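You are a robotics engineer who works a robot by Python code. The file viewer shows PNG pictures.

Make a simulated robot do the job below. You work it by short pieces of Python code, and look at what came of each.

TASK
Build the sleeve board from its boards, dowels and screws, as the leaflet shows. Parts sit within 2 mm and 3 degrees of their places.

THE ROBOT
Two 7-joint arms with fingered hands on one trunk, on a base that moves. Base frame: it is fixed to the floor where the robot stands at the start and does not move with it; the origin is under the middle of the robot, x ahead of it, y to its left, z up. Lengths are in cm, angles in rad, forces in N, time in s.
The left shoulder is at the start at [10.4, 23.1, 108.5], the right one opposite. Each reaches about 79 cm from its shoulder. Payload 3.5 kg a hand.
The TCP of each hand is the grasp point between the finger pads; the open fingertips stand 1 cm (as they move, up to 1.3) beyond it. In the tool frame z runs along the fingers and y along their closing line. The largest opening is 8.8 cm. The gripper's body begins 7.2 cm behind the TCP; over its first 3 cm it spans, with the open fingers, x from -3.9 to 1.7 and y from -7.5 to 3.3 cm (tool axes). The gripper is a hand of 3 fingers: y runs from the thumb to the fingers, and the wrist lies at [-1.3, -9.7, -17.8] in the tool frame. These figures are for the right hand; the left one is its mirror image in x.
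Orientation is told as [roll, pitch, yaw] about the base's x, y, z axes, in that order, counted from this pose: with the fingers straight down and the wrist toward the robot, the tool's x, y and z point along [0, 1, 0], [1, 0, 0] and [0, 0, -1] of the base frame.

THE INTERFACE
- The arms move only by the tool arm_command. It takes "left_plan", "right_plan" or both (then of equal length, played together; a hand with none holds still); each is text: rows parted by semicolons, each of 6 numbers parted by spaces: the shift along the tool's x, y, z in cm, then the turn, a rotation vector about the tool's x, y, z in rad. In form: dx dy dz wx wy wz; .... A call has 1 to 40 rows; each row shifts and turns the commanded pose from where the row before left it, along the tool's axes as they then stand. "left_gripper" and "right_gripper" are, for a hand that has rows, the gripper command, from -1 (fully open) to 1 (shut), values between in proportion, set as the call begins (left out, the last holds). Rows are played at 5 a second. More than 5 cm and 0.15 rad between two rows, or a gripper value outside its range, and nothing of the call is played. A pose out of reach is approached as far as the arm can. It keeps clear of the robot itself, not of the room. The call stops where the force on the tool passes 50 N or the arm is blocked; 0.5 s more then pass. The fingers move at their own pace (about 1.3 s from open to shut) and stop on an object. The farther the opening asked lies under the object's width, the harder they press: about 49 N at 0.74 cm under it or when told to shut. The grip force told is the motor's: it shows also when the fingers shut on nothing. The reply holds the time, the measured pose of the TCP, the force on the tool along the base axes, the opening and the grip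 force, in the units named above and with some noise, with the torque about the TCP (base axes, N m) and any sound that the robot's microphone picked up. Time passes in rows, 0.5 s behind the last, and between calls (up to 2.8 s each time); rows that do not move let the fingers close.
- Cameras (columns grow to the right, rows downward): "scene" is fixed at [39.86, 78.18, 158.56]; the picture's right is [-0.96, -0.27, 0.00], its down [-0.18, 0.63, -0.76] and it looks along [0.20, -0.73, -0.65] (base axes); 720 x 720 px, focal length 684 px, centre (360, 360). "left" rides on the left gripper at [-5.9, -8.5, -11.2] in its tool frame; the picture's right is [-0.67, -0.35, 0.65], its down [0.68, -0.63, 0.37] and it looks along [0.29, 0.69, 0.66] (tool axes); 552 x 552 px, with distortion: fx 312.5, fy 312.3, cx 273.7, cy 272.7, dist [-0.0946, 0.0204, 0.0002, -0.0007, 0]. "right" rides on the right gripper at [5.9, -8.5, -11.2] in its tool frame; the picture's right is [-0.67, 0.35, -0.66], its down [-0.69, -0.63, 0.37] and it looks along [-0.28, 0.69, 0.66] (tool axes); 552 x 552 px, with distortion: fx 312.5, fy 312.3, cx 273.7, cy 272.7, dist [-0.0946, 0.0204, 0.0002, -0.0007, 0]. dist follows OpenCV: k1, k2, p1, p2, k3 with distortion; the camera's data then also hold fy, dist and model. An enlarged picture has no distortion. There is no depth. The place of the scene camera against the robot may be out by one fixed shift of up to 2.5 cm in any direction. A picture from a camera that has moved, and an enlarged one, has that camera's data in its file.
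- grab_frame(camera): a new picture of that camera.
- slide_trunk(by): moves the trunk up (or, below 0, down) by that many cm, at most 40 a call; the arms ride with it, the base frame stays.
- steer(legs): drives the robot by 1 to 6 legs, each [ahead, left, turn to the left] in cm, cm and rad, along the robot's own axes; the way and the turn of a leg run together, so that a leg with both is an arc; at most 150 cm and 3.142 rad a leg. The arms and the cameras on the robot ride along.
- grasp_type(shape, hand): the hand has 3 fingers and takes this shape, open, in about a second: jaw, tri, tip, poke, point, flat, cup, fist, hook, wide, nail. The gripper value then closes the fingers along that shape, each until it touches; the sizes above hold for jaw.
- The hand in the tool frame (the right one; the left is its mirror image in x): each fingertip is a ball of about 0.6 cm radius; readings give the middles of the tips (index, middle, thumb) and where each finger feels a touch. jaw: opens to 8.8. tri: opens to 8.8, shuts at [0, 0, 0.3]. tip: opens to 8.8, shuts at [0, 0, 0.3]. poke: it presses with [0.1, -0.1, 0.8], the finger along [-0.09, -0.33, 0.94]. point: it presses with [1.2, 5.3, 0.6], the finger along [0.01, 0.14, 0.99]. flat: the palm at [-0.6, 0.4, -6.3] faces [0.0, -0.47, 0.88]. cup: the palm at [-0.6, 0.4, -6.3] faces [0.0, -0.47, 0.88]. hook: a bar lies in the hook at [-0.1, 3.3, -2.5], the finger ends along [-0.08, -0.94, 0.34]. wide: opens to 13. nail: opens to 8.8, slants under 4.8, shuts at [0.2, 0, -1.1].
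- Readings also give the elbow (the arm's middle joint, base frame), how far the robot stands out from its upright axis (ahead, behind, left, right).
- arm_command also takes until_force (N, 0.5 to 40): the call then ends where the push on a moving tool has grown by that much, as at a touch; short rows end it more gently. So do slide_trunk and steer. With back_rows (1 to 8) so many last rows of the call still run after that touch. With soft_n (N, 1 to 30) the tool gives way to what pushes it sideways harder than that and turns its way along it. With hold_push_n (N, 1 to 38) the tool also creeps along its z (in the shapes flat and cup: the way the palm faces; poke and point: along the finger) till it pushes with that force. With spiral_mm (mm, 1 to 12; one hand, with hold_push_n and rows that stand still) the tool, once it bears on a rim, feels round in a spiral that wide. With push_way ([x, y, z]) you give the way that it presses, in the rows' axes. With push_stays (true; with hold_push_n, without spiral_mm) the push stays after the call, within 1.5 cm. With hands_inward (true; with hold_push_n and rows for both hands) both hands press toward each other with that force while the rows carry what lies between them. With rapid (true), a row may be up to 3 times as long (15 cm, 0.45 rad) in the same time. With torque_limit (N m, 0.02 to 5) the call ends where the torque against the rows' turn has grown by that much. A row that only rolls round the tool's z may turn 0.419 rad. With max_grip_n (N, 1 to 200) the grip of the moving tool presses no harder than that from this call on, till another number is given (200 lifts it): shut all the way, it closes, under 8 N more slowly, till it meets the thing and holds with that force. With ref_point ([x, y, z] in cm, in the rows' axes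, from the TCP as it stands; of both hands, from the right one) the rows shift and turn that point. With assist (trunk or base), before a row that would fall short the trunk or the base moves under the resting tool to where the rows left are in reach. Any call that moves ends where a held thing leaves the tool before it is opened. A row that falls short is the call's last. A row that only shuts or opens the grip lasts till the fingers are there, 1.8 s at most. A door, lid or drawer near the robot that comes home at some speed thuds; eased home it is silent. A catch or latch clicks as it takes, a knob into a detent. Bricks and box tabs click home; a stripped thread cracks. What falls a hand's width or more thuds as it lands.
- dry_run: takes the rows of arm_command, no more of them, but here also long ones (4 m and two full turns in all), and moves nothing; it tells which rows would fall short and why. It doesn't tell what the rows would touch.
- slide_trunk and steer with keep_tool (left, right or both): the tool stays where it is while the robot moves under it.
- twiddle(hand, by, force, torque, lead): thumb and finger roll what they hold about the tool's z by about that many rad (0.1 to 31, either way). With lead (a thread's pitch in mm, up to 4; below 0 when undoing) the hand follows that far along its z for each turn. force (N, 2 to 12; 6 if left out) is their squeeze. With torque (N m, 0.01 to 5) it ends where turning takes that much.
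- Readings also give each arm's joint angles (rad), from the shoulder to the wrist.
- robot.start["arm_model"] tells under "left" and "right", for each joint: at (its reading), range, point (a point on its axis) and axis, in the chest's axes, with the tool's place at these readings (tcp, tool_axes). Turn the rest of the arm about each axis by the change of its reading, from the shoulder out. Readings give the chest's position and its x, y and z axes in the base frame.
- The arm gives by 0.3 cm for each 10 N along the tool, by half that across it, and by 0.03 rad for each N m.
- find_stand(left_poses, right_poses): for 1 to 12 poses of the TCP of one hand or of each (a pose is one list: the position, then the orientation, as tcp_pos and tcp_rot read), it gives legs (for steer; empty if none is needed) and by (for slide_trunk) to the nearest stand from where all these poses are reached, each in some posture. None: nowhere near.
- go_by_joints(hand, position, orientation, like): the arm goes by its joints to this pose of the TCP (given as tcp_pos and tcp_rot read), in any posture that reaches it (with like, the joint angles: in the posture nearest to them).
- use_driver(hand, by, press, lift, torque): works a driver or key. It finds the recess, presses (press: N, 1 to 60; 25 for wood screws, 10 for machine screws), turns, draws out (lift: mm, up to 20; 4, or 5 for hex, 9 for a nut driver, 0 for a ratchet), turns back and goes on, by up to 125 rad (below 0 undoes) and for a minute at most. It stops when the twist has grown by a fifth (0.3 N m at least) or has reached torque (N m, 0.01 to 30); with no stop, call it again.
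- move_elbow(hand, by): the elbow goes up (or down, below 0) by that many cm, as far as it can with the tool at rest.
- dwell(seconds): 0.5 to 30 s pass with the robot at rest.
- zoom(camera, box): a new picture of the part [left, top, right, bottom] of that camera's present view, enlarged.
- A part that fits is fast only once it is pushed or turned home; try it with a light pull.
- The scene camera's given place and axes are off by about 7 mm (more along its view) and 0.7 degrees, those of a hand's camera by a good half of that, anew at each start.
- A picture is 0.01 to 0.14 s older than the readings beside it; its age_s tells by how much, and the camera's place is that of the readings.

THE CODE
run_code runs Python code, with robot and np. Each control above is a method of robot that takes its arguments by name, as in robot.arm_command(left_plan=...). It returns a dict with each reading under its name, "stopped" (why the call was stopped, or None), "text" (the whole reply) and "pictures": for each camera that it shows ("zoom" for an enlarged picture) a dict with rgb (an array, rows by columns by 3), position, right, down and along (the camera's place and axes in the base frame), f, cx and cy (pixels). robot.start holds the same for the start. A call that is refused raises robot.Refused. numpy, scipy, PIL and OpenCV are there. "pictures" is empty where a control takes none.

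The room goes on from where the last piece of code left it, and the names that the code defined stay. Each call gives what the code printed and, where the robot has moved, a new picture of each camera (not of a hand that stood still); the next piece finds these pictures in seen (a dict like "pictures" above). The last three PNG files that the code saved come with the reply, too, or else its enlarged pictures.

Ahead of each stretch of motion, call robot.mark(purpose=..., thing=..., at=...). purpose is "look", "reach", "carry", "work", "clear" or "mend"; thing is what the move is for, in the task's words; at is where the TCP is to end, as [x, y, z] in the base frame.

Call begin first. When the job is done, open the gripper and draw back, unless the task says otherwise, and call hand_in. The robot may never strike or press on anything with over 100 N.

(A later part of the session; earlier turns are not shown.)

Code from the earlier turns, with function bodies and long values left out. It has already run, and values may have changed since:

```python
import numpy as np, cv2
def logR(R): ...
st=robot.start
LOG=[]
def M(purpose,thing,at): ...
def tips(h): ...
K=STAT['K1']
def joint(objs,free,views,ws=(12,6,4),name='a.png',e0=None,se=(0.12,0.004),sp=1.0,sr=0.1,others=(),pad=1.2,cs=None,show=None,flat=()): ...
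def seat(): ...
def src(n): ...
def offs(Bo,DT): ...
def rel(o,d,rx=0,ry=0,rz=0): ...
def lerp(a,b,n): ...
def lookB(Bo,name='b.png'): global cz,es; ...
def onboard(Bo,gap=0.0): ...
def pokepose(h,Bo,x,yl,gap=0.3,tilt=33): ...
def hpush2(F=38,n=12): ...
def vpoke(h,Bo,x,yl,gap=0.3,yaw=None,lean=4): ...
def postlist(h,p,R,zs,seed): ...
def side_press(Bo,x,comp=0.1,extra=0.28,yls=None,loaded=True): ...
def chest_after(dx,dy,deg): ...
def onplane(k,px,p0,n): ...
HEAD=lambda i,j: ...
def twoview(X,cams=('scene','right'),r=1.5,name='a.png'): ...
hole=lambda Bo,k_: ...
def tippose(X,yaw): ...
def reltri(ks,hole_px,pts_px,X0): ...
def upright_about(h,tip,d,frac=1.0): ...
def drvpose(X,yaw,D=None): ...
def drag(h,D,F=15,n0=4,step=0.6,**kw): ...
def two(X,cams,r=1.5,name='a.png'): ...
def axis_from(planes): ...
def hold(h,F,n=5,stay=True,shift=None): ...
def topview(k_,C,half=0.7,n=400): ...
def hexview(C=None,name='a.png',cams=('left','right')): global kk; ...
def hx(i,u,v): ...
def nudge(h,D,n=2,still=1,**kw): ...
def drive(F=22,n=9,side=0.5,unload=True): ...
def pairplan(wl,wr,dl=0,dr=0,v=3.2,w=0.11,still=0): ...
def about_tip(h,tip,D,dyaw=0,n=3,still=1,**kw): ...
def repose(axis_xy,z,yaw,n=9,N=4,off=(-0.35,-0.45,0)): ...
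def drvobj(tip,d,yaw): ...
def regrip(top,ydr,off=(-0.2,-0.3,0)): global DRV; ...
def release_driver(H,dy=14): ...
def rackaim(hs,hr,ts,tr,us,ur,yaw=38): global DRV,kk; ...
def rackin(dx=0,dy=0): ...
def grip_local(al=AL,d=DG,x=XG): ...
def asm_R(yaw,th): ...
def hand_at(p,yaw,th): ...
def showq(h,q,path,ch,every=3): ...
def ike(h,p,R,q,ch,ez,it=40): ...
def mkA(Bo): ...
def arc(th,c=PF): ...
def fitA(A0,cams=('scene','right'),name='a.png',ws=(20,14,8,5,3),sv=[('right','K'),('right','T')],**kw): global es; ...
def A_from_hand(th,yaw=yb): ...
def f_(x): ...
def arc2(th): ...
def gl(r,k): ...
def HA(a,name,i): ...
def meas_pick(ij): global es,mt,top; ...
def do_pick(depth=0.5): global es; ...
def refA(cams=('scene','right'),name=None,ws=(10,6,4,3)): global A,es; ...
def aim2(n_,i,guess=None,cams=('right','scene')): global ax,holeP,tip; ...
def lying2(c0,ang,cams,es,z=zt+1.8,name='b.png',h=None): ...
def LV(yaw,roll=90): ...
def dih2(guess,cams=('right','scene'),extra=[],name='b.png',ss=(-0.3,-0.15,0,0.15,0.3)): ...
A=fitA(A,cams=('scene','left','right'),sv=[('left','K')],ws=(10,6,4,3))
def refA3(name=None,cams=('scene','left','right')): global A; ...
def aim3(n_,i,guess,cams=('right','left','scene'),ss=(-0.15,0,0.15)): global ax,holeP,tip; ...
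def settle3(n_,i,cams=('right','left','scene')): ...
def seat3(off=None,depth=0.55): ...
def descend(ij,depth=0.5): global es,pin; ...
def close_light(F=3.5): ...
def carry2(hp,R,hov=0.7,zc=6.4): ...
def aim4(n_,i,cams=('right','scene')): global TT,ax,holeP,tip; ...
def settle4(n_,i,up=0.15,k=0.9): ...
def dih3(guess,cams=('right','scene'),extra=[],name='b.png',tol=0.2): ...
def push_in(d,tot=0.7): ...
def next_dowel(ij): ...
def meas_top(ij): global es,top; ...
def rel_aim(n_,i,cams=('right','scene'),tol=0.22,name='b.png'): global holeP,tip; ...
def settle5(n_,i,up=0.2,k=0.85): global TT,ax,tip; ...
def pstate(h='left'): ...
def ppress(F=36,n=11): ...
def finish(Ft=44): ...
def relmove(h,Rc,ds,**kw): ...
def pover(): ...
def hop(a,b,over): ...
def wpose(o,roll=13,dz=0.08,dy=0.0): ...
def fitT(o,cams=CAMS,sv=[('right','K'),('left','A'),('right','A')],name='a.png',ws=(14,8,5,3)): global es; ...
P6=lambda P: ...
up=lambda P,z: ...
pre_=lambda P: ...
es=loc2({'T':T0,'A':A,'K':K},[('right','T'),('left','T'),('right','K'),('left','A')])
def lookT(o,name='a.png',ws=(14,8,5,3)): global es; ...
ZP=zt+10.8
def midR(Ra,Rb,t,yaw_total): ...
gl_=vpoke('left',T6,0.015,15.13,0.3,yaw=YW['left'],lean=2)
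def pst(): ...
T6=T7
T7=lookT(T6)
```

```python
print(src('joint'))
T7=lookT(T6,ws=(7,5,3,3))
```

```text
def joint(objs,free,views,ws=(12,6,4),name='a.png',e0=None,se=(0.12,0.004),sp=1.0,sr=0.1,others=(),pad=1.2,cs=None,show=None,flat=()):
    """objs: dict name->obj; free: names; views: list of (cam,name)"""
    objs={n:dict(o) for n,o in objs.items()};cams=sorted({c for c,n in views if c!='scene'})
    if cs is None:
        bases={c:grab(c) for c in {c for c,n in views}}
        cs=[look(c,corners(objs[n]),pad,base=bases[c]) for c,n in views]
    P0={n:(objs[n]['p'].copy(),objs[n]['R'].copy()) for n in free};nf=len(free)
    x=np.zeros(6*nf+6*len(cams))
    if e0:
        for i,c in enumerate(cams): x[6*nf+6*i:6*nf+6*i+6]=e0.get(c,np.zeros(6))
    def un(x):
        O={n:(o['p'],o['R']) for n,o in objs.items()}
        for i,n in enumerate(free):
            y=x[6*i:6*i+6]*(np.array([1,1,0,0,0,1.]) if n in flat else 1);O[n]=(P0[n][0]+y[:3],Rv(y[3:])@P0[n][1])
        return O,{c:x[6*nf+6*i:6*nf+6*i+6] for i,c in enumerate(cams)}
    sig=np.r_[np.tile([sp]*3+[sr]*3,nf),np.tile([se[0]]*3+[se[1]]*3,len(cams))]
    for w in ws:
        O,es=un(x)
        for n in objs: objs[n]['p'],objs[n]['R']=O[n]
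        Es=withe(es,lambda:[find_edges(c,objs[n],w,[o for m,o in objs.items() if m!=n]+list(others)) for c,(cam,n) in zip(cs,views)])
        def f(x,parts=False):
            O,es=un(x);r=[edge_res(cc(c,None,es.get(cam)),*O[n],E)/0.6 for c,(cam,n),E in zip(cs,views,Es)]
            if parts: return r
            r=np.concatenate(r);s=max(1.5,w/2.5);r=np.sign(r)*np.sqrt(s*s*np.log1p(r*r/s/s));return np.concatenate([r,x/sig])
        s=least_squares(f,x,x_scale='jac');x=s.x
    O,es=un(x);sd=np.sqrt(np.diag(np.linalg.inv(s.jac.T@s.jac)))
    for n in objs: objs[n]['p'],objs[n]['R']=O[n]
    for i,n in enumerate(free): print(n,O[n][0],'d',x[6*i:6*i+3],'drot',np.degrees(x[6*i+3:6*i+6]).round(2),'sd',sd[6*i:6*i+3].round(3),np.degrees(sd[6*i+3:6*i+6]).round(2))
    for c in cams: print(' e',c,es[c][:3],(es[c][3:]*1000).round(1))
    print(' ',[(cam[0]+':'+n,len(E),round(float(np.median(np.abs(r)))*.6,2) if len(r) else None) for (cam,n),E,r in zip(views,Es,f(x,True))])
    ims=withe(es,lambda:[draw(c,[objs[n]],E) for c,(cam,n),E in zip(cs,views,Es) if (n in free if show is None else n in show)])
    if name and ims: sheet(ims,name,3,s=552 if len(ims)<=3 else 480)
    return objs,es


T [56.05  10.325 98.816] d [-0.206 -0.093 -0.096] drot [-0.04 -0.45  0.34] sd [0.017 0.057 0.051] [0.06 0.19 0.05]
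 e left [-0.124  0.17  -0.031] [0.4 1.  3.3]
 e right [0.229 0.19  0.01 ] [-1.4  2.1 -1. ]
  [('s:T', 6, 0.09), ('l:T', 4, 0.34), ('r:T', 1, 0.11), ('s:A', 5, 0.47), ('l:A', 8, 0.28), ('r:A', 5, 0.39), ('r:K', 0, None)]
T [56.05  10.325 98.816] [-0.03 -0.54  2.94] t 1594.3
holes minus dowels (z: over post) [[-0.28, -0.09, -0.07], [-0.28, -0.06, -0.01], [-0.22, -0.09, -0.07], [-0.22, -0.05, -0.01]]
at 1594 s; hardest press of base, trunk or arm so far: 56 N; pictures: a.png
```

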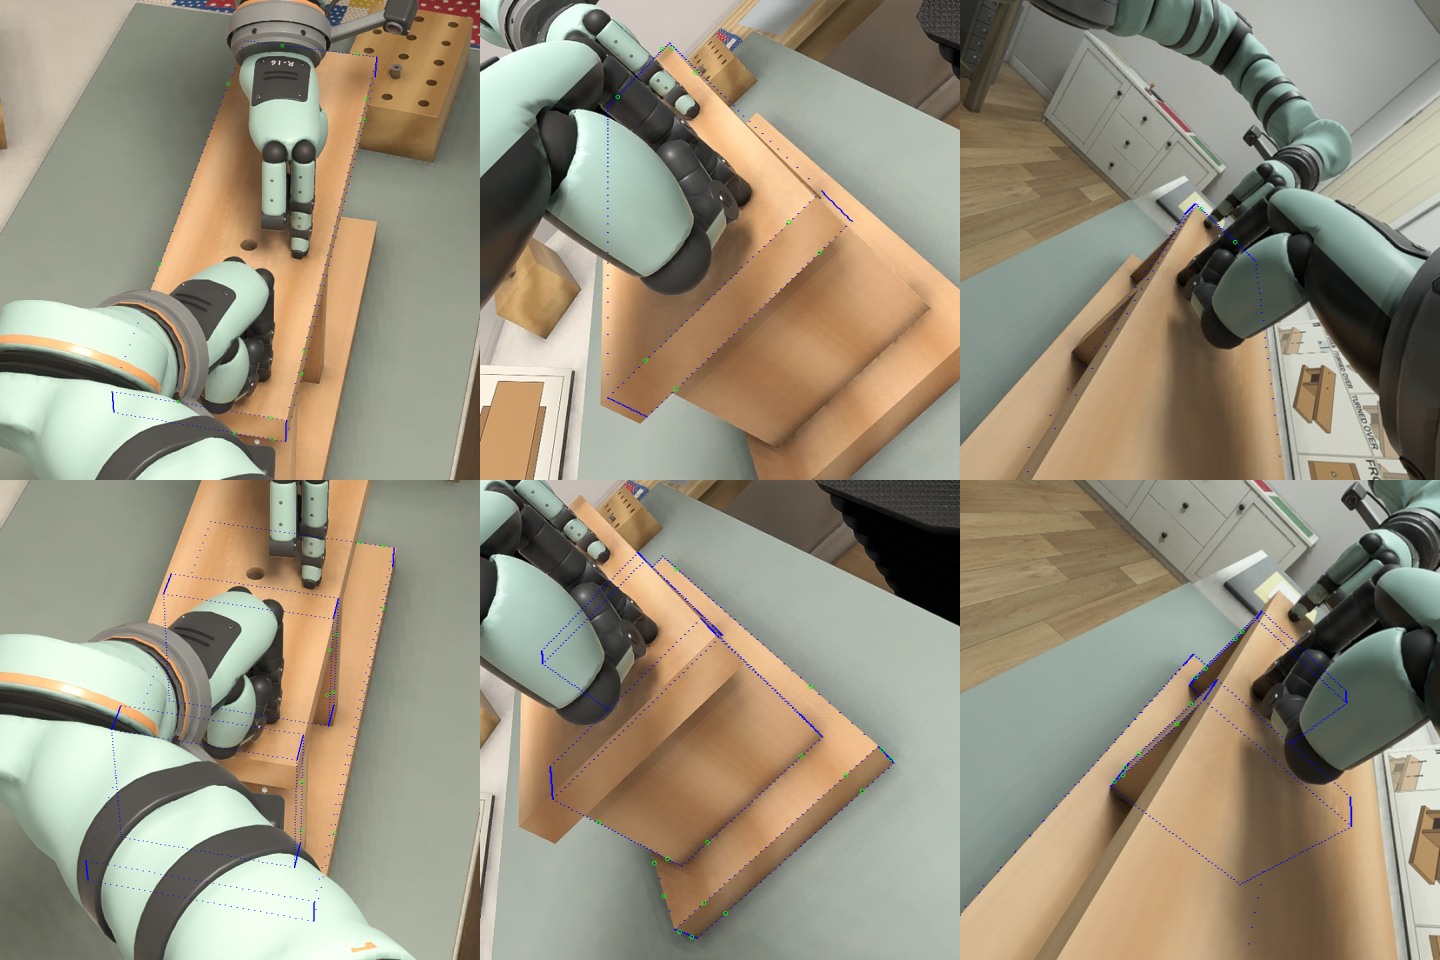

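```python
print(A['boxes'])
def lookAT(A,T,name='a.png',ws=(10,7,5,3),se=(0.07,0.002),views=None,flat=('A',)):
    global es
    O,es=joint({'T':T,'A':A,'K':K},['T','A'],views or [('scene','T'),('left','T'),('right','T'),('scene','A'),('left','A'),('right','A')],ws=ws,se=se,name=name,show=['T','A'],flat=flat)
    a,t=O['A'],O['T']
    D=np.array([HA(a,k,s) for k in 'QP' for s in (-1,1)])
    print('A',a['p'],np.degrees(np.arctan2(a['R'][1,1]*0-a['R'][0,1],a['R'][1,1])).round(2),'T',t['p'],np.degrees(logR(t['R'])).round(2),'t',st['clock'])
    return a,t
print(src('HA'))
A1,T7=lookAT(dict(A,p=A['p']+[-0.2,0,0]),dict(T6,p=T6['p']+[-0.2,0,-0.03]))
```

```text
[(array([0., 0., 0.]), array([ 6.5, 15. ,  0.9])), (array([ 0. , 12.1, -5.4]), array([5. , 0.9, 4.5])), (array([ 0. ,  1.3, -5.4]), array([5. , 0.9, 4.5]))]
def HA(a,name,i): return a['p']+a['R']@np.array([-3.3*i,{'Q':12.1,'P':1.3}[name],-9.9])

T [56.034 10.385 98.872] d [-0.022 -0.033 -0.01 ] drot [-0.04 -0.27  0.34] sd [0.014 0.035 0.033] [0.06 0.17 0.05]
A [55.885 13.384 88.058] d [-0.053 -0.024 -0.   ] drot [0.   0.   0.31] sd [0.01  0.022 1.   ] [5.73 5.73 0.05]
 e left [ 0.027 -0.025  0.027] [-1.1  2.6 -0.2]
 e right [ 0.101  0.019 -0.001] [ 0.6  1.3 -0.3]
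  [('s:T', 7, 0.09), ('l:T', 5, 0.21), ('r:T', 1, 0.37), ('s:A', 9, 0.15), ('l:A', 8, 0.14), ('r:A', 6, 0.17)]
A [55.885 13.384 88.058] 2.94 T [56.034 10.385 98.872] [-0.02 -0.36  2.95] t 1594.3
at 1594 s; hardest press of base, trunk or arm so far: 56 N; pictures: a.png
```

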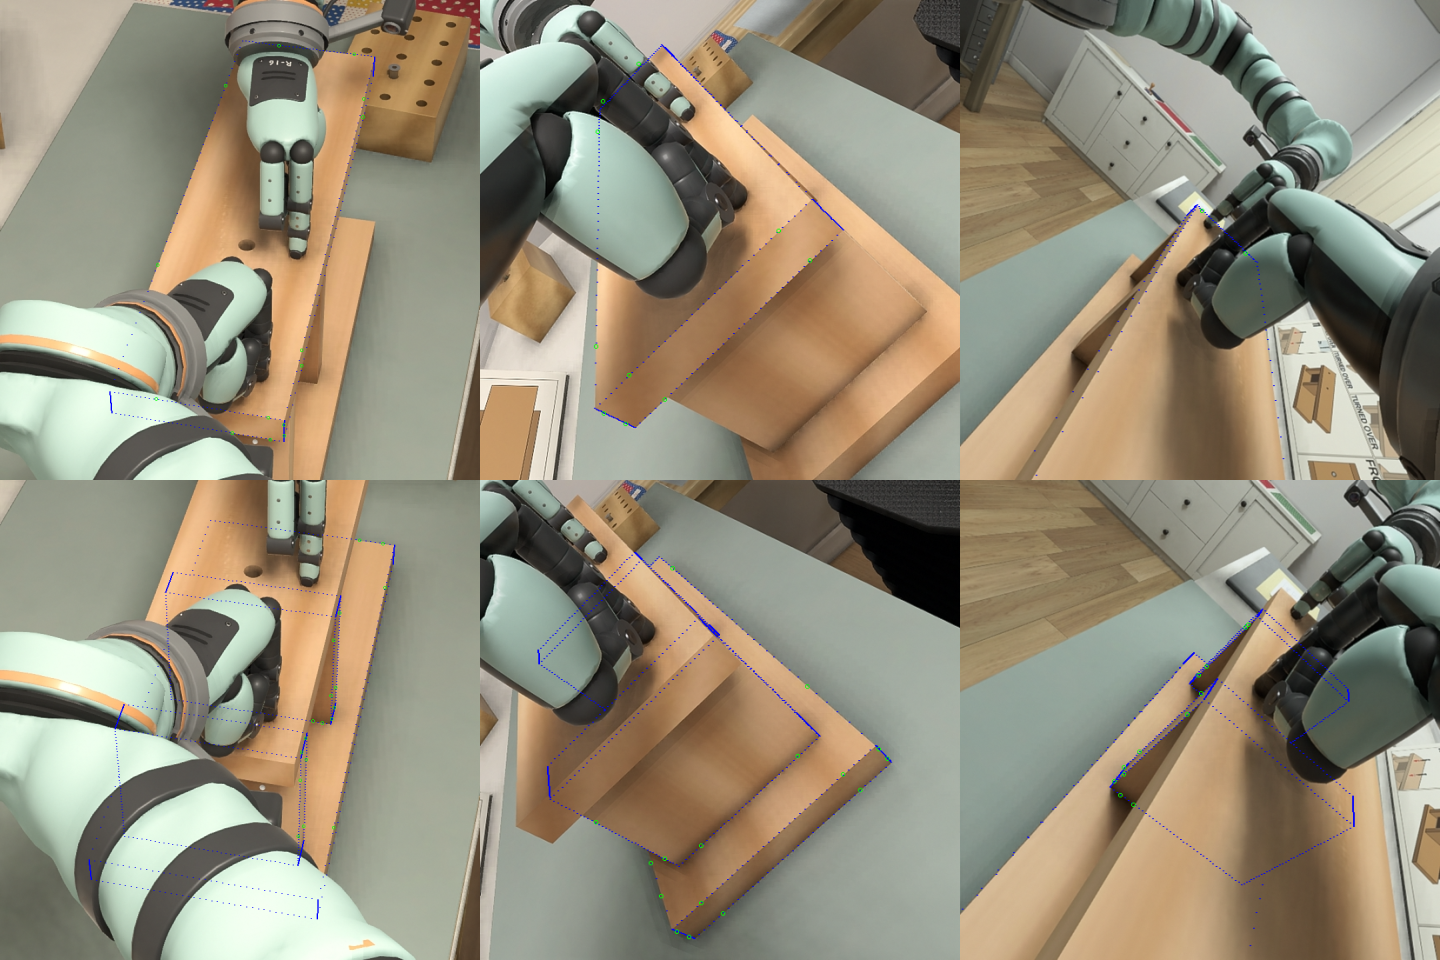

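```python
A=A1;T6=T7;DT=np.array([HA(A,k,s) for k in 'QP' for s in (-1,1)]);print(DT);offs(dict(T6,p=T6['p']+T6['R']@[0.015,0.03,0]),DT)
side_press(T6,3.3,comp=0.05)
A1,T7=lookAT(A,T6)
D_=np.array([HA(A1,k,s) for k in 'QP' for s in (-1,1)]);offs(dict(T7,p=T7['p']+T7['R']@[0.015,0.03,0]),D_)
```

```text
[[51.965 25.313 97.939]
 [58.557 25.651 97.942]
 [52.519 14.527 97.955]
 [59.11  14.865 97.958]]
holes minus dowels (z: over post) [[0.01, 0.01, 0.0], [0.01, 0.01, 0.04], [0.02, 0.01, -0.01], [0.02, 0.01, 0.03]]
t 1596.4 None []
  left ball [ 58.61  25.41 100.65] gap 0.42 F [-0.5, -0.5, -0.9] tip [-0.21, 0.14, 0.26] None
  right ball [ 59.36  14.83 100.33] gap 0.10 F [0.8, -0.6, -0.2] tip [0.2, -0.26, 0.1] [0.16, -0.42, 0.66]
t 1598.7 None []
  left ball [ 58.63  25.62 100.3 ] gap 0.07 F [3.7, 4.0, 34.9] tip [-0.22, 0.01, 0.18] [-0.1, 0.32, 0.72]
  right ball [ 59.29  14.88 100.1 ] gap -0.12 F [3.7, -5.5, 36.9] tip [0.17, 0.18, 0.3] [0.0, 0.45, 0.72]
t 1599.5 None []
  left ball [ 58.62  25.61 100.26] gap 0.04 F [8.2, 2.9, 42.9] tip [-0.18, -0.08, 0.21] [-0.14, 0.2, 0.76]
  right ball [ 59.39  14.88 100.27] gap 0.04 F [3.2, -5.0, 39.7] tip [0.02, 0.3, 0.33] [0.01, 0.46, 0.82]
T [56.04  10.391 98.844] d [ 0.006  0.006 -0.028] drot [-0.02  0.45  0.03] sd [0.011 0.026 0.027] [0.05 0.13 0.04]
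A [55.893 13.377 88.058] d [ 0.007 -0.007  0.   ] drot [0.   0.   0.08] sd [0.011 0.014 1.   ] [5.73 5.73 0.06]
 e left [-0.104  0.016 -0.136] [ 0.  -0.9  0. ]
 e right [-0.019  0.019  0.002] [-0.4 -0.4 -0.2]
  [('s:T', 8, 0.07), ('l:T', 6, 0.05), ('r:T', 1, 0.15), ('s:A', 12, 0.18), ('l:A', 7, 0.11), ('r:A', 0, None)]
A [55.893 13.377 88.058] 3.02 T [56.04  10.391 98.844] [-0.03  0.09  2.98] t 1599.5
holes minus dowels (z: over post) [[0.02, 0.03, 0.0], [0.02, 0.02, -0.01], [0.01, 0.03, -0.01], [0.01, 0.02, -0.02]]
at 1600 s; hardest press of base, trunk or arm so far: 56 N; pictures: scene, right, left, a.png
```

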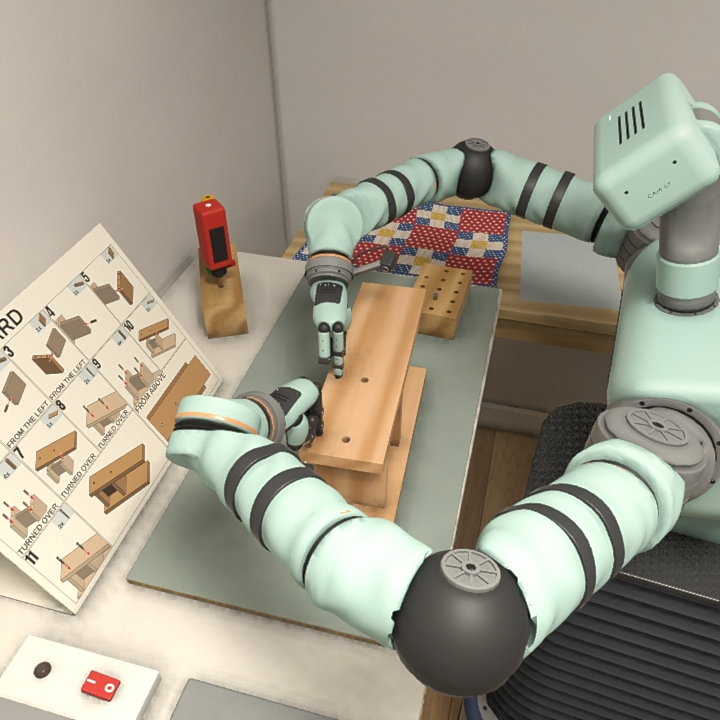

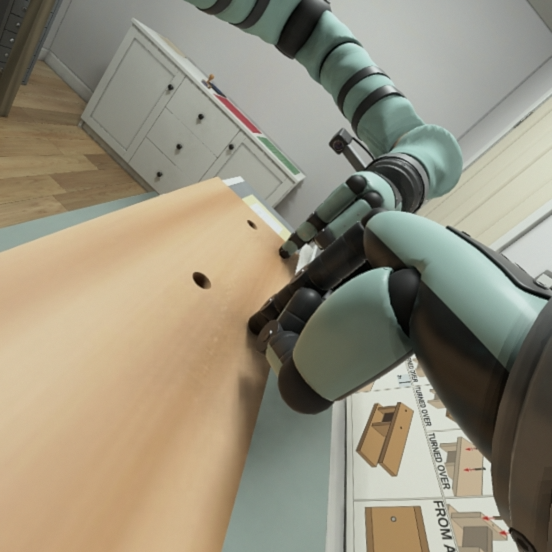

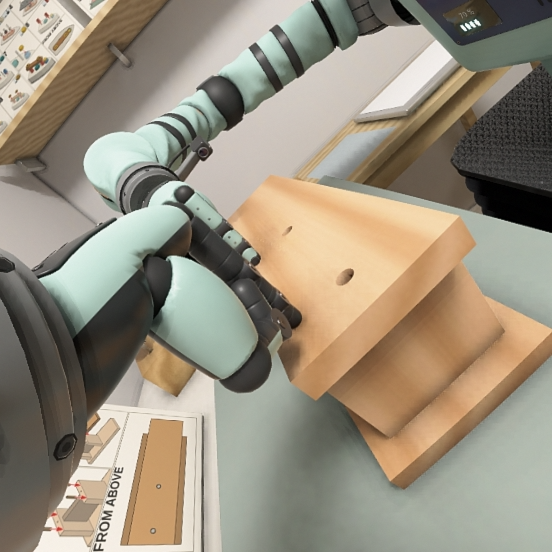

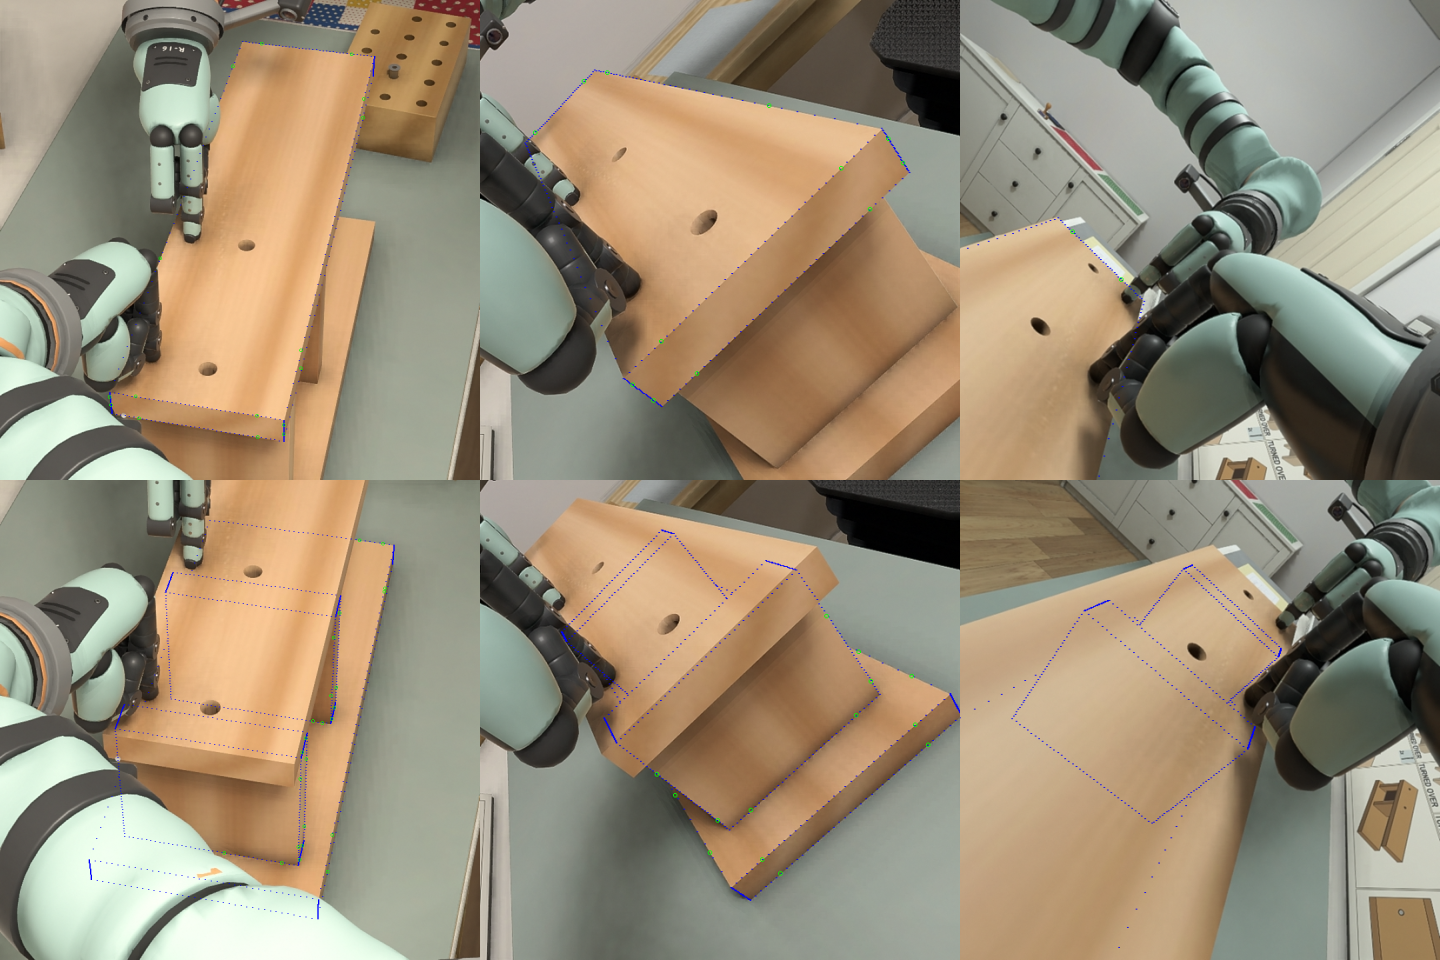

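```python
A=A1;T6=T7;DT=D_
def gl(L,k):
    return L.get(k)
for i in range(280,392):
    L=LOG[i]
    try:
        print(i,L['clock'],'R',np.round(L['right_tcp_pos'],1),np.degrees(L['right_tcp_rot']).round(0),'F',np.round(L['right_contact_force'],0),'w',L['right_grip_width'],'gf',L['right_gripper_force'],'q',np.round(L['right_joint angles'],2),'| L',np.round(L['left_tcp_pos'],1),np.degrees(L['left_tcp_rot']).round(0),round(L['left_contact_force'][2]),[l for l in L['text'].split('\n') if 'heard' in l], (L['stopped'] or '')[:20])
    except Exception as e: print(i,'ERR',e)
```

```text
57.7  -4.5 101.5] [  -7.  -22. -104.] 0 [] stopped in row 12 (l
347 1214.9 R [ 47.8 -23.2 111. ] [ -3.  -8. 132.] F [-1. -1. -3.] w 2.36 gf 30.4 q [ 1.79  2.25 -1.16  1.89 -1.39  2.65  0.46] | L [57.7 -4.4 98.7] [  -7.  -22. -104.] 4 [] 
348 1216.6 R [ 47.8 -23.2 111. ] [ -3.  -8. 132.] F [ 1. -1. -2.] w 2.21 gf 29.7 q [ 1.79  2.25 -1.16  1.89 -1.39  2.65  0.46] | L [61.4 -5.9 98.6] [  -7.  -22. -104.] 4 [] 
349 1217.8 R [ 47.9 -23.1 111. ] [ -3.  -8. 132.] F [-0. -0. -4.] w 2.21 gf 30.1 q [ 1.79  2.25 -1.16  1.88 -1.39  2.65  0.46] | L [61.3 -5.7 98.7] [  -7.  -22. -104.] 21 [] 
350 1219.3 R [ 47.9 -23.1 111. ] [ -3.  -8. 132.] F [-0.  0. -3.] w 2.64 gf 12.4 q [ 1.79  2.25 -1.16  1.88 -1.39  2.65  0.46] | L [61.3 -5.6 98.7] [  -7.  -22. -104.] 19 [] 
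351 1222.7 R [ 47.5 -22.  110. ] [-12.  -5.  87.] F [-0. -0. -4.] w 2.76 gf 11.7 q [ 2.18  2.57 -1.28  2.16 -1.19  1.94  1.54] | L [61.6 -5.6 98.4] [  -7.  -22. -104.] 19 [] 
352 1224.1 R [ 47.4 -22.5 109.5] [-12.  -5.  93.] F [ 0. -0. -4.] w 2.76 gf 11.9 q [ 2.2   2.55 -1.33  2.14 -1.2   2.    1.4 ] | L [61.6 -5.6 98.4] [  -7.  -22. -104.] 18 [] 
353 1225.5 R [ 47.4 -22.4 109.4] [-12.  -5.  93.] F [ 0.  0. -3.] w 2.76 gf 12.2 q [ 2.2   2.55 -1.33  2.14 -1.2   2.    1.4 ] | L [61.6 -5.6 98.4] [  -7.  -22. -104.] 20 [] 
354 1227.3 R [ 47.4 -22.6 108.9] [-12.  -5.  93.] F [ 0.  1. -2.] w 2.81 gf 12.5 q [ 2.23  2.56 -1.36  2.15 -1.23  2.    1.41] | L [61.6 -5.6 98.4] [  -7.  -22. -104.] 19 [] stopped in row 6 (ri
355 1229.0 R [ 47.5 -22.4 110.4] [-12.  -5.  93.] F [ 0. -0. -3.] w 2.81 gf 12.5 q [ 2.22  2.52 -1.31  2.12 -1.22  2.03  1.42] | L [61.4 -5.5 98.6] [  -7.  -22. -104.] 18 [] 
356 1235.3 R [ 49.8  -3.8 120. ] [-12.  -5. 101.] F [ 0.  0. -3.] w 2.81 gf 12.0 q [ 2.19  1.82 -0.95  2.05 -1.1   1.7   2.14] | L [61.4 -5.6 98.5] [  -7.  -22. -104.] 19 [] 
357 1236.6 R [ 49.5  -3.5 119.4] [-15.  -5. 101.] F [-0.  0. -4.] w 2.81 gf 12.3 q [ 2.18  1.85 -0.95  2.1  -1.08  1.63  2.15] | L [61.4 -5.6 98.5] [  -7.  -22. -104.] 19 [] 
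358 1240.1 R [ 49.8  -3.3 117.2] [-14.  -5. 101.] F [ 1.  0. -3.] w 2.81 gf 12.0 q [ 2.13  1.89 -0.96  2.16 -1.05  1.55  2.15] | L [61.4 -5.6 98.5] [  -7.  -22. -104.] 20 [] stopped in row 15 (r
359 1242.8 R [ 50.6  -3.4 117.6] [ -1.  -1. 100.] F [ 1.  1. -0.] w 3.23 gf 4.8 q [ 2.12  1.74 -0.99  2.01 -1.12  1.8   2.16] | L [61.4 -5.6 98.5] [  -7.  -22. -104.] 20 [] 
360 1244.3 R [ 49.9  -3.5 117.4] [ -4.  -1. 100.] F [0. 1. 1.] w 3.24 gf 3.9 q [ 2.11  1.78 -0.97  2.05 -1.1   1.75  2.16] | L [61.4 -5.6 98.5] [  -7.  -22. -104.] 19 [] 
361 1245.5 R [ 50.   -3.6 117.3] [ -3.  -1. 100.] F [-0. -0. -3.] w 2.07 gf 36.0 q [ 2.11  1.78 -0.97  2.05 -1.1   1.75  2.17] | L [61.4 -5.8 98.5] [  -7.  -22. -104.] 20 [] 
362 1247.0 R [ 50.   -3.6 117.4] [ -3.  -1. 100.] F [ 0.  0. -4.] w 2.06 gf 36.0 q [ 2.11  1.78 -0.97  2.05 -1.1   1.75  2.16] | L [61.4 -5.3 98.4] [  -7.  -23. -104.] 35 [] 
363 1251.5 R [ 87.8  -8.9 112.9] [-9. -5. 41.] F [-1.  0. -3.] w 2.69 gf 14.2 q [ 2.    1.29 -1.24  1.04 -1.84  1.46  2.48] | L [61.5 -5.7 98.5] [  -7.  -23. -104.] 33 [] 
364 1253.0 R [ 87.4  -8.2 110.1] [-12.  -8.  41.] F [-1.  0. -2.] w 2.69 gf 13.9 q [ 1.9   1.36 -1.2   1.24 -1.86  1.32  2.64] | L [61.5 -5.7 98.5] [  -7.  -23. -104.] 31 [] 
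365 1256.7 R [ 87.2  -8.3 103.2] [-12.  -8.  41.] F [-0. -0. -2.] w 2.74 gf 14.1 q [ 1.7   1.4  -1.18  1.38 -1.86  1.13  2.78] | L [61.4 -5.6 98.5] [  -7.  -23. -104.] 35 [] stopped in row 15 (r
366 1257.9 R [ 87.   -8.3 103.3] [-12.  -7.  41.] F [-1. -1.  2.] w 3.01 gf 4.0 q [ 1.71  1.4  -1.18  1.38 -1.86  1.14  2.77] | L [61.4 -5.7 98.5] [  -7.  -23. -104.] 32 [] 
367 1262.5 R [ 88.2  -9.3 103.9] [-0. -0. 48.] F [-0. -0. -0.] w 6.99 gf 0.2 q [ 1.8   1.22 -1.2   0.89 -1.64  1.48  2.23] | L [61.4 -5.7 98.5] [  -7.  -23. -104.] 33 [] 
368 1264.0 R [ 87.9  -9.2 103.2] [-0. -0. 48.] F [-0.  0.  0.] w 4.96 gf 0.0 q [ 1.78  1.23 -1.2   0.93 -1.63  1.46  2.25] | L [61.4 -5.7 98.5] [  -7.  -23. -104.] 31 [] 
369 1266.0 R [ 88.   -9.1 103.2] [-0. -1. 48.] F [1. 1. 0.] w 3.24 gf 18.2 q [ 1.78  1.23 -1.19  0.93 -1.63  1.45  2.25] | L [61.4 -5.7 98.5] [  -7.  -23. -104.] 31 [] 
370 1271.4 R [ 50.8  -3.4 118.8] [ 2. -1. 88.] F [ 0. -0. -3.] w 3.16 gf 17.9 q [ 2.22  1.75 -1.07  2.   -1.18  1.78  2.38] | L [61.4 -5.7 98.5] [  -7.  -23. -104.] 32 [] 
371 1273.7 R [ 50.7  -3.8 118. ] [  1.  -3. 114.] F [-0. -0. -4.] w 3.11 gf 18.1 q [ 2.12  1.68 -1.06  1.91 -1.05  1.91  1.86] | L [61.4 -5.7 98.5] [  -7.  -23. -104.] 32 [] 
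372 1274.8 R [ 50.4  -3.8 117.9] [  1.  -3. 114.] F [ 1.  0. -2.] w 3.11 gf 18.1 q [ 2.12  1.69 -1.06  1.92 -1.04  1.9   1.86] | L [61.4 -5.7 98.5] [  -7.  -23. -104.] 33 [] 
373 1276.4 R [ 50.4  -3.7 117.5] [  1.  -3. 114.] F [ 0. -0. -3.] w 3.17 gf 17.9 q [ 2.11  1.7  -1.06  1.94 -1.04  1.89  1.86] | L [61.4 -5.7 98.5] [  -7.  -23. -104.] 33 [] stopped in row 6 (ri
374 1277.5 R [ 50.6  -3.6 117.4] [  1.  -3. 114.] F [ 0. -0.  0.] w 2.35 gf 36.0 q [ 2.11  1.69 -1.06  1.93 -1.04  1.89  1.86] | L [61.4 -5.6 98.6] [  -7.  -23. -104.] 32 [] 
375 1281.8 R [ 49.8  -3.8 115.1] [  2.  -3. 116.] F [-5.  1. 11.] w 2.14 gf 36.1 q [ 2.05  1.73 -1.07  2.   -1.    1.83  1.84] | L [61.4 -5.6 98.6] [  -7.  -23. -104.] 31 [] 
376 1282.8 R [ 50.   -3.7 114.8] [  2.  -4. 116.] F [-4.  3. -9.] w 2.11 gf 36.4 q [ 2.04  1.74 -1.07  2.01 -0.98  1.81  1.83] | L [61.4 -5.7 98.5] [  -7.  -23. -104.] 32 [] 
377 1286.2 R [ 49.8  -3.7 113.9] [  1.  -4. 117.] F [-4.  3. 19.] w 2.53 gf 35.9 q [ 2.01  1.75 -1.07  2.04 -0.98  1.78  1.8 ] | L [61.4 -5.6 98.5] [  -7.  -23. -104.] 34 ['heard: click'] 
378 1287.0 R [ 49.9  -3.8 114. ] [  1.  -4. 117.] F [-4.  2.  3.] w 2.63 gf 35.9 q [ 2.01  1.75 -1.07  2.04 -0.98  1.79  1.81] | L [61.4 -5.7 98.5] [  -7.  -23. -104.] 34 [] 
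379 1288.3 R [ 49.8  -4.  114. ] [  1.  -3. 128.] F [-2.  2.  4.] w 2.49 gf 26.1 q [ 2.    1.69 -1.06  1.99 -1.    1.93  1.59] | L [61.4 -5.7 98.5] [  -7.  -23. -104.] 34 [] 
380 1289.4 R [ 49.9  -4.2 116.3] [  1.  -2. 128.] F [ 0. -0. -3.] w 2.39 gf 26.0 q [ 2.05  1.65 -1.03  1.92 -1.04  2.01  1.61] | L [61.4 -5.7 98.5] [  -7.  -23. -104.] 34 [] 
381 1293.8 R [ 87.6  -8.4 112.3] [-10.  -6.  39.] F [-0.  1. -4.] w 2.71 gf 14.4 q [ 1.94  1.31 -1.21  1.13 -1.88  1.42  2.59] | L [61.4 -5.7 98.5] [  -7.  -23. -104.] 34 [] 
382 1295.3 R [ 87.6  -8.4 110.4] [-7. -5. 38.] F [ 1.  0. -3.] w 2.71 gf 13.7 q [ 1.9   1.31 -1.2   1.13 -1.85  1.4   2.6 ] | L [61.4 -5.7 98.5] [  -7.  -23. -104.] 34 [] 
383 1296.9 R [ 87.3  -8.5 109.1] [-7. -5. 38.] F [ 1.  0. -2.] w 2.78 gf 13.9 q [ 1.86  1.33 -1.18  1.18 -1.85  1.37  2.63] | L [61.4 -5.7 98.5] [  -7.  -23. -104.] 34 [] stopped in row 5 (ri
384 1300.6 R [ 87.3  -8.5 103.1] [-7. -5. 38.] F [ 1.  0. -2.] w 2.77 gf 14.0 q [ 1.71  1.36 -1.16  1.28 -1.84  1.23  2.72] | L [61.4 -5.6 98.5] [  -7.  -23. -104.] 35 [] stopped in row 15 (r
385 1301.6 R [ 87.4  -8.6 103.3] [-7. -5. 38.] F [ 0. -2.  0.] w 3.19 gf 4.5 q [ 1.72  1.36 -1.16  1.28 -1.84  1.23  2.72] | L [61.4 -5.7 98.5] [  -7.  -23. -104.] 34 [] 
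386 1303.3 R [ 87.4  -8.6 103.1] [-7. -5. 38.] F [ 0. -1. -1.] w 6.92 gf 0.0 q [ 1.71  1.36 -1.16  1.28 -1.84  1.23  2.72] | L [61.4 -5.6 98.5] [  -7.  -23. -104.] 34 [] 
387 1307.5 R [ 66.1 -16.9 115. ] [-0. -0. 84.] F [-0. -1. -1.] w 6.87 gf 0.0 q [ 1.89  1.79 -1.09  1.49 -1.45  2.05  1.66] | L [ 65.2  26.7 103.1] [ -7. -22. -98.] 0 [] 
388 1309.4 R [ 45.3 -32.4 114.8] [-0. -0. 68.] F [-0. -0.  1.] w 6.87 gf 0.1 q [ 1.89  1.79 -1.09  1.49 -1.45  2.05  1.66] | L [ 56.2  10.  103.1] [  -7.  -22. -114.] -1 [] 
389 1312.8 R [ 45.3 -32.4 114.8] [-0. -0. 68.] F [ 0. -0. -0.] w 6.87 gf 0.0 q [ 1.89  1.79 -1.08  1.49 -1.45  2.05  1.66] | L [64.4  5.1 95.7] [-78.   0. -14.] 0 [] 
390 1313.7 R [ 45.3 -32.4 114.8] [-0. -0. 68.] F [ 1. -0. -0.] w 6.87 gf 0.1 q [ 1.89  1.79 -1.08  1.49 -1.45  2.05  1.66] | L [64.4  5.1 95.7] [-78.   0. -14.] 1 [] 
391 1315.8 R [ 45.3 -32.4 114.8] [-0. -0. 68.] F [-0.  0. -0.] w 6.87 gf 0.0 q [ 1.89  1.79 -1.08  1.49 -1.45  2.05  1.66] | L [63.1 -0.4 93.4] [-78.  -0. -14.] -1 []
at 1600 s; hardest press of base, trunk or arm so far: 56 N; pictures: none, as the robot has not moved
```

```python
for i in range(272,347):
    L=LOG[i]
    try:
        print(i,L['clock'],'R',np.round(L['right_tcp_pos'],1),np.degrees(L['right_tcp_rot']).round(0),'F',np.round(L['right_contact_force'],0),'w',L['right_grip_width'],'gf',L['right_gripper_force'],'q',np.round(L['right_joint angles'],1),'| L',np.round(L['left_tcp_pos'],0),round(L['left_contact_force'][2]),[l for l in L['text'].split('\n') if 'heard' in l], (L['stopped'] or '')[:7])
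    except Exception as e: print(i,'ERR',e)
print(HEAD(0,1),HEAD(1,2))
print(st['text'])
```

```text
1.7 -1.2  1.7  2.4] | L [57. 13. 99.] 18 [] 
302 998.6 R [ 52.    8.4 118.6] [ -0.  -1. 100.] F [ 0. -1. -0.] w 3.18 gf 18.9 q [ 2.2  1.4 -1.1  1.9 -1.2  1.6  2.4] | L [57. 13. 99.] 20 [] stopped
303 999.5 R [ 52.    8.4 118.6] [ -0.  -1. 100.] F [ 0.  0. -1.] w 2.87 gf 30.0 q [ 2.2  1.4 -1.1  1.9 -1.2  1.6  2.4] | L [57. 13. 99.] 20 [] 
304 1000.2 R [ 52.    8.4 118.6] [ -0.  -1. 100.] F [ 1.  0. -2.] w 2.87 gf 30.4 q [ 2.2  1.4 -1.1  1.9 -1.2  1.6  2.4] | L [57. 13. 99.] 20 [] 
305 1001.0 R [ 52.    8.4 118.6] [ -0.  -1. 100.] F [-0. -1. -0.] w 2.86 gf 30.5 q [ 2.2  1.4 -1.1  1.9 -1.2  1.6  2.4] | L [57. 13. 99.] 20 [] 
306 1001.8 R [ 52.    8.4 118.6] [ -0.  -1. 100.] F [-0. -1. -1.] w 2.86 gf 30.0 q [ 2.2  1.4 -1.1  1.9 -1.2  1.6  2.4] | L [57. 13. 99.] 20 [] 
307 1038.4 R [ 51.9   8.3 116.1] [  1.  -3. 103.] F [-1.  1. -5.] w 2.76 gf 29.9 q [ 2.1  1.4 -1.1  1.9 -1.2  1.5  2.4] | L [56. 13. 99.] 20 [] the dri
308 1041.5 R [ 51.5   8.3 116.1] [  0.  -1. 133.] F [-2.  0. -3.] w 2.66 gf 30.1 q [ 2.1  1.2 -1.1  1.8 -1.1  1.9  1.8] | L [56. 13. 99.] 21 [] 
309 1043.1 R [ 51.    7.1 116.1] [ -4.  -2. 133.] F [-2.  1. -2.] w 2.63 gf 30.1 q [ 2.1  1.3 -1.   1.8 -1.1  1.8  1.8] | L [56. 13. 99.] 19 [] 
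310 1045.2 R [ 50.7   7.1 115.1] [ -3.  -3. 136.] F [-7. -1. 17.] w 2.78 gf 30.3 q [ 2.1  1.3 -1.   1.8 -1.1  1.8  1.7] | L [56. 13. 99.] 18 [] 
311 1047.4 R [ 50.8   7.2 114.6] [ -3.  -3. 136.] F [-6.  1. 11.] w 2.95 gf 29.8 q [ 2.   1.3 -1.   1.8 -1.1  1.8  1.7] | L [56. 13. 99.] 18 [] 
312 1049.5 R [ 51.    7.2 114.9] [ -4.  -1. 134.] F [2. 2. 9.] w 2.38 gf 30.0 q [ 2.1  1.3 -1.   1.9 -1.1  1.8  1.8] | L [54. 19. 99.] 0 [] 
313 1052.0 R [ 50.9   7.2 114.5] [ -4.  -2. 134.] F [-1. -0. -3.] w 2.26 gf 30.0 q [ 2.1  1.3 -1.   1.9 -1.1  1.8  1.8] | L [54. 19. 94.] 0 [] 
314 1057.6 R [ 87.5  -8.3 113.6] [ -8. -16.  37.] F [-1.  0. -2.] w 2.32 gf 29.4 q [ 1.9  1.4 -1.2  1.3 -1.8  1.2  2.8] | L [47. -2. 99.] -1 [] 
315 1059.2 R [ 87.5  -8.3 113.5] [ -8. -16.  37.] F [ 0.  1. -3.] w 2.32 gf 29.7 q [ 1.9  1.4 -1.2  1.3 -1.8  1.2  2.8] | L [47. -2. 99.] 1 [] 
316 1061.7 R [ 87.3  -8.3 113.6] [ -8. -17.  37.] F [-1. -1. -2.] w 2.32 gf 30.3 q [ 1.9  1.4 -1.2  1.3 -1.8  1.2  2.8] | L [50. -2. 99.] 15 [] 
317 1063.4 R [ 87.5  -8.3 113.5] [ -8. -16.  37.] F [ 1.  0. -3.] w 2.32 gf 30.0 q [ 1.9  1.4 -1.2  1.3 -1.8  1.2  2.8] | L [42. -1. 99.] 2 [] 
318 1065.2 R [ 87.5  -8.2 113.4] [ -8. -16.  37.] F [ 0.  0. -3.] w 2.32 gf 30.3 q [ 1.9  1.4 -1.2  1.3 -1.8  1.2  2.8] | L [42. -1. 98.] 4 [] 
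319 1067.7 R [ 87.4  -8.2 113.6] [ -8. -17.  37.] F [ 0. -0. -2.] w 2.32 gf 29.6 q [ 1.9  1.4 -1.2  1.3 -1.8  1.2  2.8] | L [45. -2. 98.] 11 [] 
320 1070.0 R [ 87.4  -8.2 113.6] [ -8. -17.  37.] F [-1. -0. -3.] w 2.32 gf 30.0 q [ 1.9  1.4 -1.2  1.3 -1.8  1.2  2.8] | L [50. -2. 98.] 7 [] 
321 1071.3 R [ 87.4  -8.3 113.5] [ -8. -16.  37.] F [ 0. -0. -3.] w 2.32 gf 29.8 q [ 1.9  1.4 -1.2  1.3 -1.8  1.2  2.8] | L [50. -2. 98.] 16 [] 
322 1073.2 R [ 87.8  -8.7 111.1] [ -8. -15.  37.] F [-1.  1. -4.] w 2.32 gf 29.9 q [ 1.9  1.4 -1.2  1.3 -1.8  1.2  2.8] | L [50. -2. 98.] 16 [] 
323 1075.0 R [ 87.6  -8.5 109.1] [ -8. -15.  37.] F [-0.  1. -4.] w 2.32 gf 30.2 q [ 1.8  1.4 -1.2  1.4 -1.8  1.1  2.8] | L [50. -2. 98.] 15 [] stopped
324 1078.4 R [ 87.2  -8.5 103.5] [ -9. -15.  47.] F [ 0.  0. -1.] w 2.33 gf 30.2 q [ 1.7  1.5 -1.2  1.4 -1.6  1.   2.6] | L [50. -2. 98.] 15 [] stopped
325 1079.7 R [ 87.4  -8.8 103.6] [ -9. -14.  47.] F [-0. -3.  2.] w 3.21 gf 6.0 q [ 1.7  1.5 -1.2  1.4 -1.6  1.   2.6] | L [50. -2. 98.] 15 [] 
326 1089.3 R [ 88.   -9.2 104. ] [ 1. -1. 46.] F [-0. -1. -0.] w 6.82 gf 0.1 q [ 1.8  1.3 -1.3  0.9 -1.6  1.4  2.3] | L [50. -2. 98.] 14 [] 
327 1090.6 R [ 87.7  -9.3 103.2] [-0. -0. 51.] F [-0.  0.  0.] w 5.37 gf 5.4 q [ 1.8  1.2 -1.3  0.9 -1.6  1.5  2.2] | L [50. -2. 98.] 17 [] 
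328 1092.7 R [ 87.7  -9.2 103.4] [-0. -0. 51.] F [1. 1. 1.] w 3.4 gf 18.4 q [ 1.8  1.2 -1.3  0.9 -1.6  1.5  2.2] | L [50. -2. 98.] 17 [] 
329 1097.1 R [ 59.6  -4.8 116.6] [ 1.  1. 88.] F [ 1.  0. -2.] w 3.31 gf 17.1 q [ 2.1  1.7 -1.1  1.8 -1.3  1.8  2.1] | L [50. -2. 98.] 18 [] 
330 1098.9 R [ 59.7  -4.4 115.5] [ 0.  0. 88.] F [-1. -0. -4.] w 3.29 gf 18.1 q [ 2.1  1.7 -1.1  1.8 -1.3  1.8  2.2] | L [50. -2. 98.] 16 [] 
331 1100.0 R [ 59.8  -4.3 115.3] [ 0.  0. 88.] F [-0.  1. -3.] w 3.29 gf 18.1 q [ 2.1  1.7 -1.1  1.8 -1.3  1.8  2.2] | L [50. -2. 98.] 29 [] 
332 1101.8 R [ 59.5  -4.4 115. ] [ 0.  0. 88.] F [-0.  0. -2.] w 3.28 gf 18.1 q [ 2.1  1.7 -1.1  1.8 -1.3  1.8  2.2] | L [50. -2. 98.] 29 [] stopped
333 1103.3 R [ 60.3  -4.4 115.5] [ 0.  0. 88.] F [ 1. -0. -4.] w 3.28 gf 17.6 q [ 2.1  1.7 -1.1  1.8 -1.3  1.8  2.1] | L [50. -2. 98.] 29 [] 
334 1104.3 R [ 59.8  -4.5 115.6] [ 0.  0. 88.] F [ 0.  0. -4.] w 3.19 gf 17.4 q [ 2.1  1.7 -1.1  1.8 -1.3  1.8  2.1] | L [50. -2. 98.] 29 [] 
335 1197.3 R [ 60.2  -5.2 115.2] [  2.  -2. 130.] F [ 0. -1. -4.] w 3.13 gf 18.2 q [ 2.   1.5 -1.1  1.5 -1.4  2.3  1.2] | L [50. -2. 98.] 31 [] the bit
336 1199.6 R [ 59.5  -4.5 115.6] [ 0. -2. 97.] F [ 1.  1. -3.] w 3.13 gf 18.1 q [ 2.   1.7 -1.   1.8 -1.3  1.9  2. ] | L [50. -2. 98.] 31 [] 
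337 1200.3 R [ 59.6  -4.7 115.2] [ 0. -2. 98.] F [-0.  1. -3.] w 3.13 gf 17.9 q [ 2.   1.7 -1.   1.8 -1.3  1.9  1.9] | L [50. -2. 98.] 31 [] 
338 1202.1 R [ 59.5  -4.8 114.8] [ 0. -2. 97.] F [-1.  0. -3.] w 3.13 gf 17.7 q [ 1.9  1.7 -1.   1.8 -1.3  1.8  2. ] | L [50. -2. 98.] 30 [] stopped
339 1202.9 R [ 59.5  -4.8 114.9] [ 0. -2. 97.] F [ 0.  0. -2.] w 2.23 gf 38.0 q [ 1.9  1.7 -1.   1.8 -1.3  1.8  2. ] | L [50. -2. 98.] 30 [] 
340 1205.2 R [ 58.8  -4.5 114.1] [ 1. -3. 99.] F [-4.  2. 11.] w 2.46 gf 38.5 q [ 1.9  1.7 -1.   1.8 -1.2  1.8  1.9] | L [50. -2. 98.] 31 [] 
341 1206.0 R [ 59.   -4.7 114. ] [ 1. -2. 98.] F [-3.  2.  1.] w 2.41 gf 37.7 q [ 1.9  1.7 -1.   1.8 -1.2  1.8  1.9] | L [50. -2. 98.] 30 [] 
342 1207.9 R [ 58.8  -4.6 113.8] [  1.  -2. 100.] F [-5.  2. 20.] w 2.56 gf 38.0 q [ 1.9  1.7 -1.   1.8 -1.2  1.8  1.9] | L [50. -2. 98.] 30 ['heard: click'] 
343 1208.6 R [ 58.9  -4.6 113.8] [ 1. -2. 99.] F [-5.  2.  1.] w 2.54 gf 38.2 q [ 1.9  1.7 -1.   1.8 -1.2  1.8  1.9] | L [50. -2. 98.] 30 [] 
344 1209.7 R [ 58.8  -4.9 113.8] [  1.  -2. 109.] F [-1.  2.  1.] w 2.52 gf 30.3 q [ 1.9  1.6 -1.   1.8 -1.2  1.9  1.7] | L [50. -2. 98.] 30 [] 
345 1210.6 R [ 58.9  -5.1 115. ] [  1.  -1. 108.] F [ 0.  1. -3.] w 2.4 gf 30.4 q [ 1.9  1.6 -1.   1.7 -1.3  2.   1.7] | L [50. -2. 98.] 30 [] 
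346 1213.4 R [ 48.  -23.2 111. ] [ -3.  -8. 132.] F [-1.  0. -3.] w 2.36 gf 29.8 q [ 1.8  2.3 -1.2  1.9 -1.4  2.7  0.5] | L [ 58.  -5. 102.] 0 [] stopped
[ 51.756 -16.969  92.671] [ 54.903 -14.123  92.671]
clock: 1599.5
left_tcp_pos: [58.82, 25.58, 100.47]
left_tcp_rot: [-0.091, -0.367, -1.675]
left_contact_force: [8.2, 2.9, 42.9]
left_ft_torque: [-0.24, 0.07, 0.0]
left_grip_width: 0.0
left_gripper_force: 0.1
left_shape: poke
left_fingertips: [[-0.18, -0.08, 0.21], [0.87, -0.36, -3.89], [-0.46, -0.29, -3.44]]
left_touch: [[-0.14, 0.2, 0.76], -, -]
left_joint angles: [1.925, 1.639, -1.693, 1.812, -0.632, 1.328, 1.391]
left_elbow: [39.07, 54.87, 117.1]
right_tcp_pos: [59.49, 14.49, 100.46]
right_tcp_rot: [0.101, -0.372, 1.691]
right_contact_force: [3.2, -5.0, 39.7]
right_ft_torque: [0.29, 0.06, 0.02]
right_grip_width: 0.01
right_gripper_force: 0.0
right_shape: poke
right_fingertips: [[0.02, 0.3, 0.33], [-0.66, -0.29, -3.98], [0.5, -0.29, -3.41]]
right_touch: [[0.01, 0.46, 0.82], -, -]
right_joint angles: [1.876, 0.654, -1.321, 1.443, -0.892, 1.014, 1.981]
right_elbow: [49.13, -24.26, 112.58]
left joints allow a turn about the tool's z of: [5.061, -0.873]
right joints allow a turn about the tool's z of: [1.396, -1.222]
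trunk travel left (down, up): [-15.0, 30.5]
robot x, y, heading: [11.71, 7.58, -0.103]
stands out: [58.5, 26.3, 56.8, 34.4]
chest position: [15.83, 6.99, 106.94]
chest axes: [[0.9665, -0.0983, -0.2371], [0.1018, 0.9948, 0.0025], [0.2356, -0.0266, 0.9715]]
hardest press of base, trunk or arm so far: 56 N
stops so far: 6, the hardest at 54 N
at 1600 s; hardest press of base, trunk or arm so far: 56 N; pictures: none, as the robot has not moved
```

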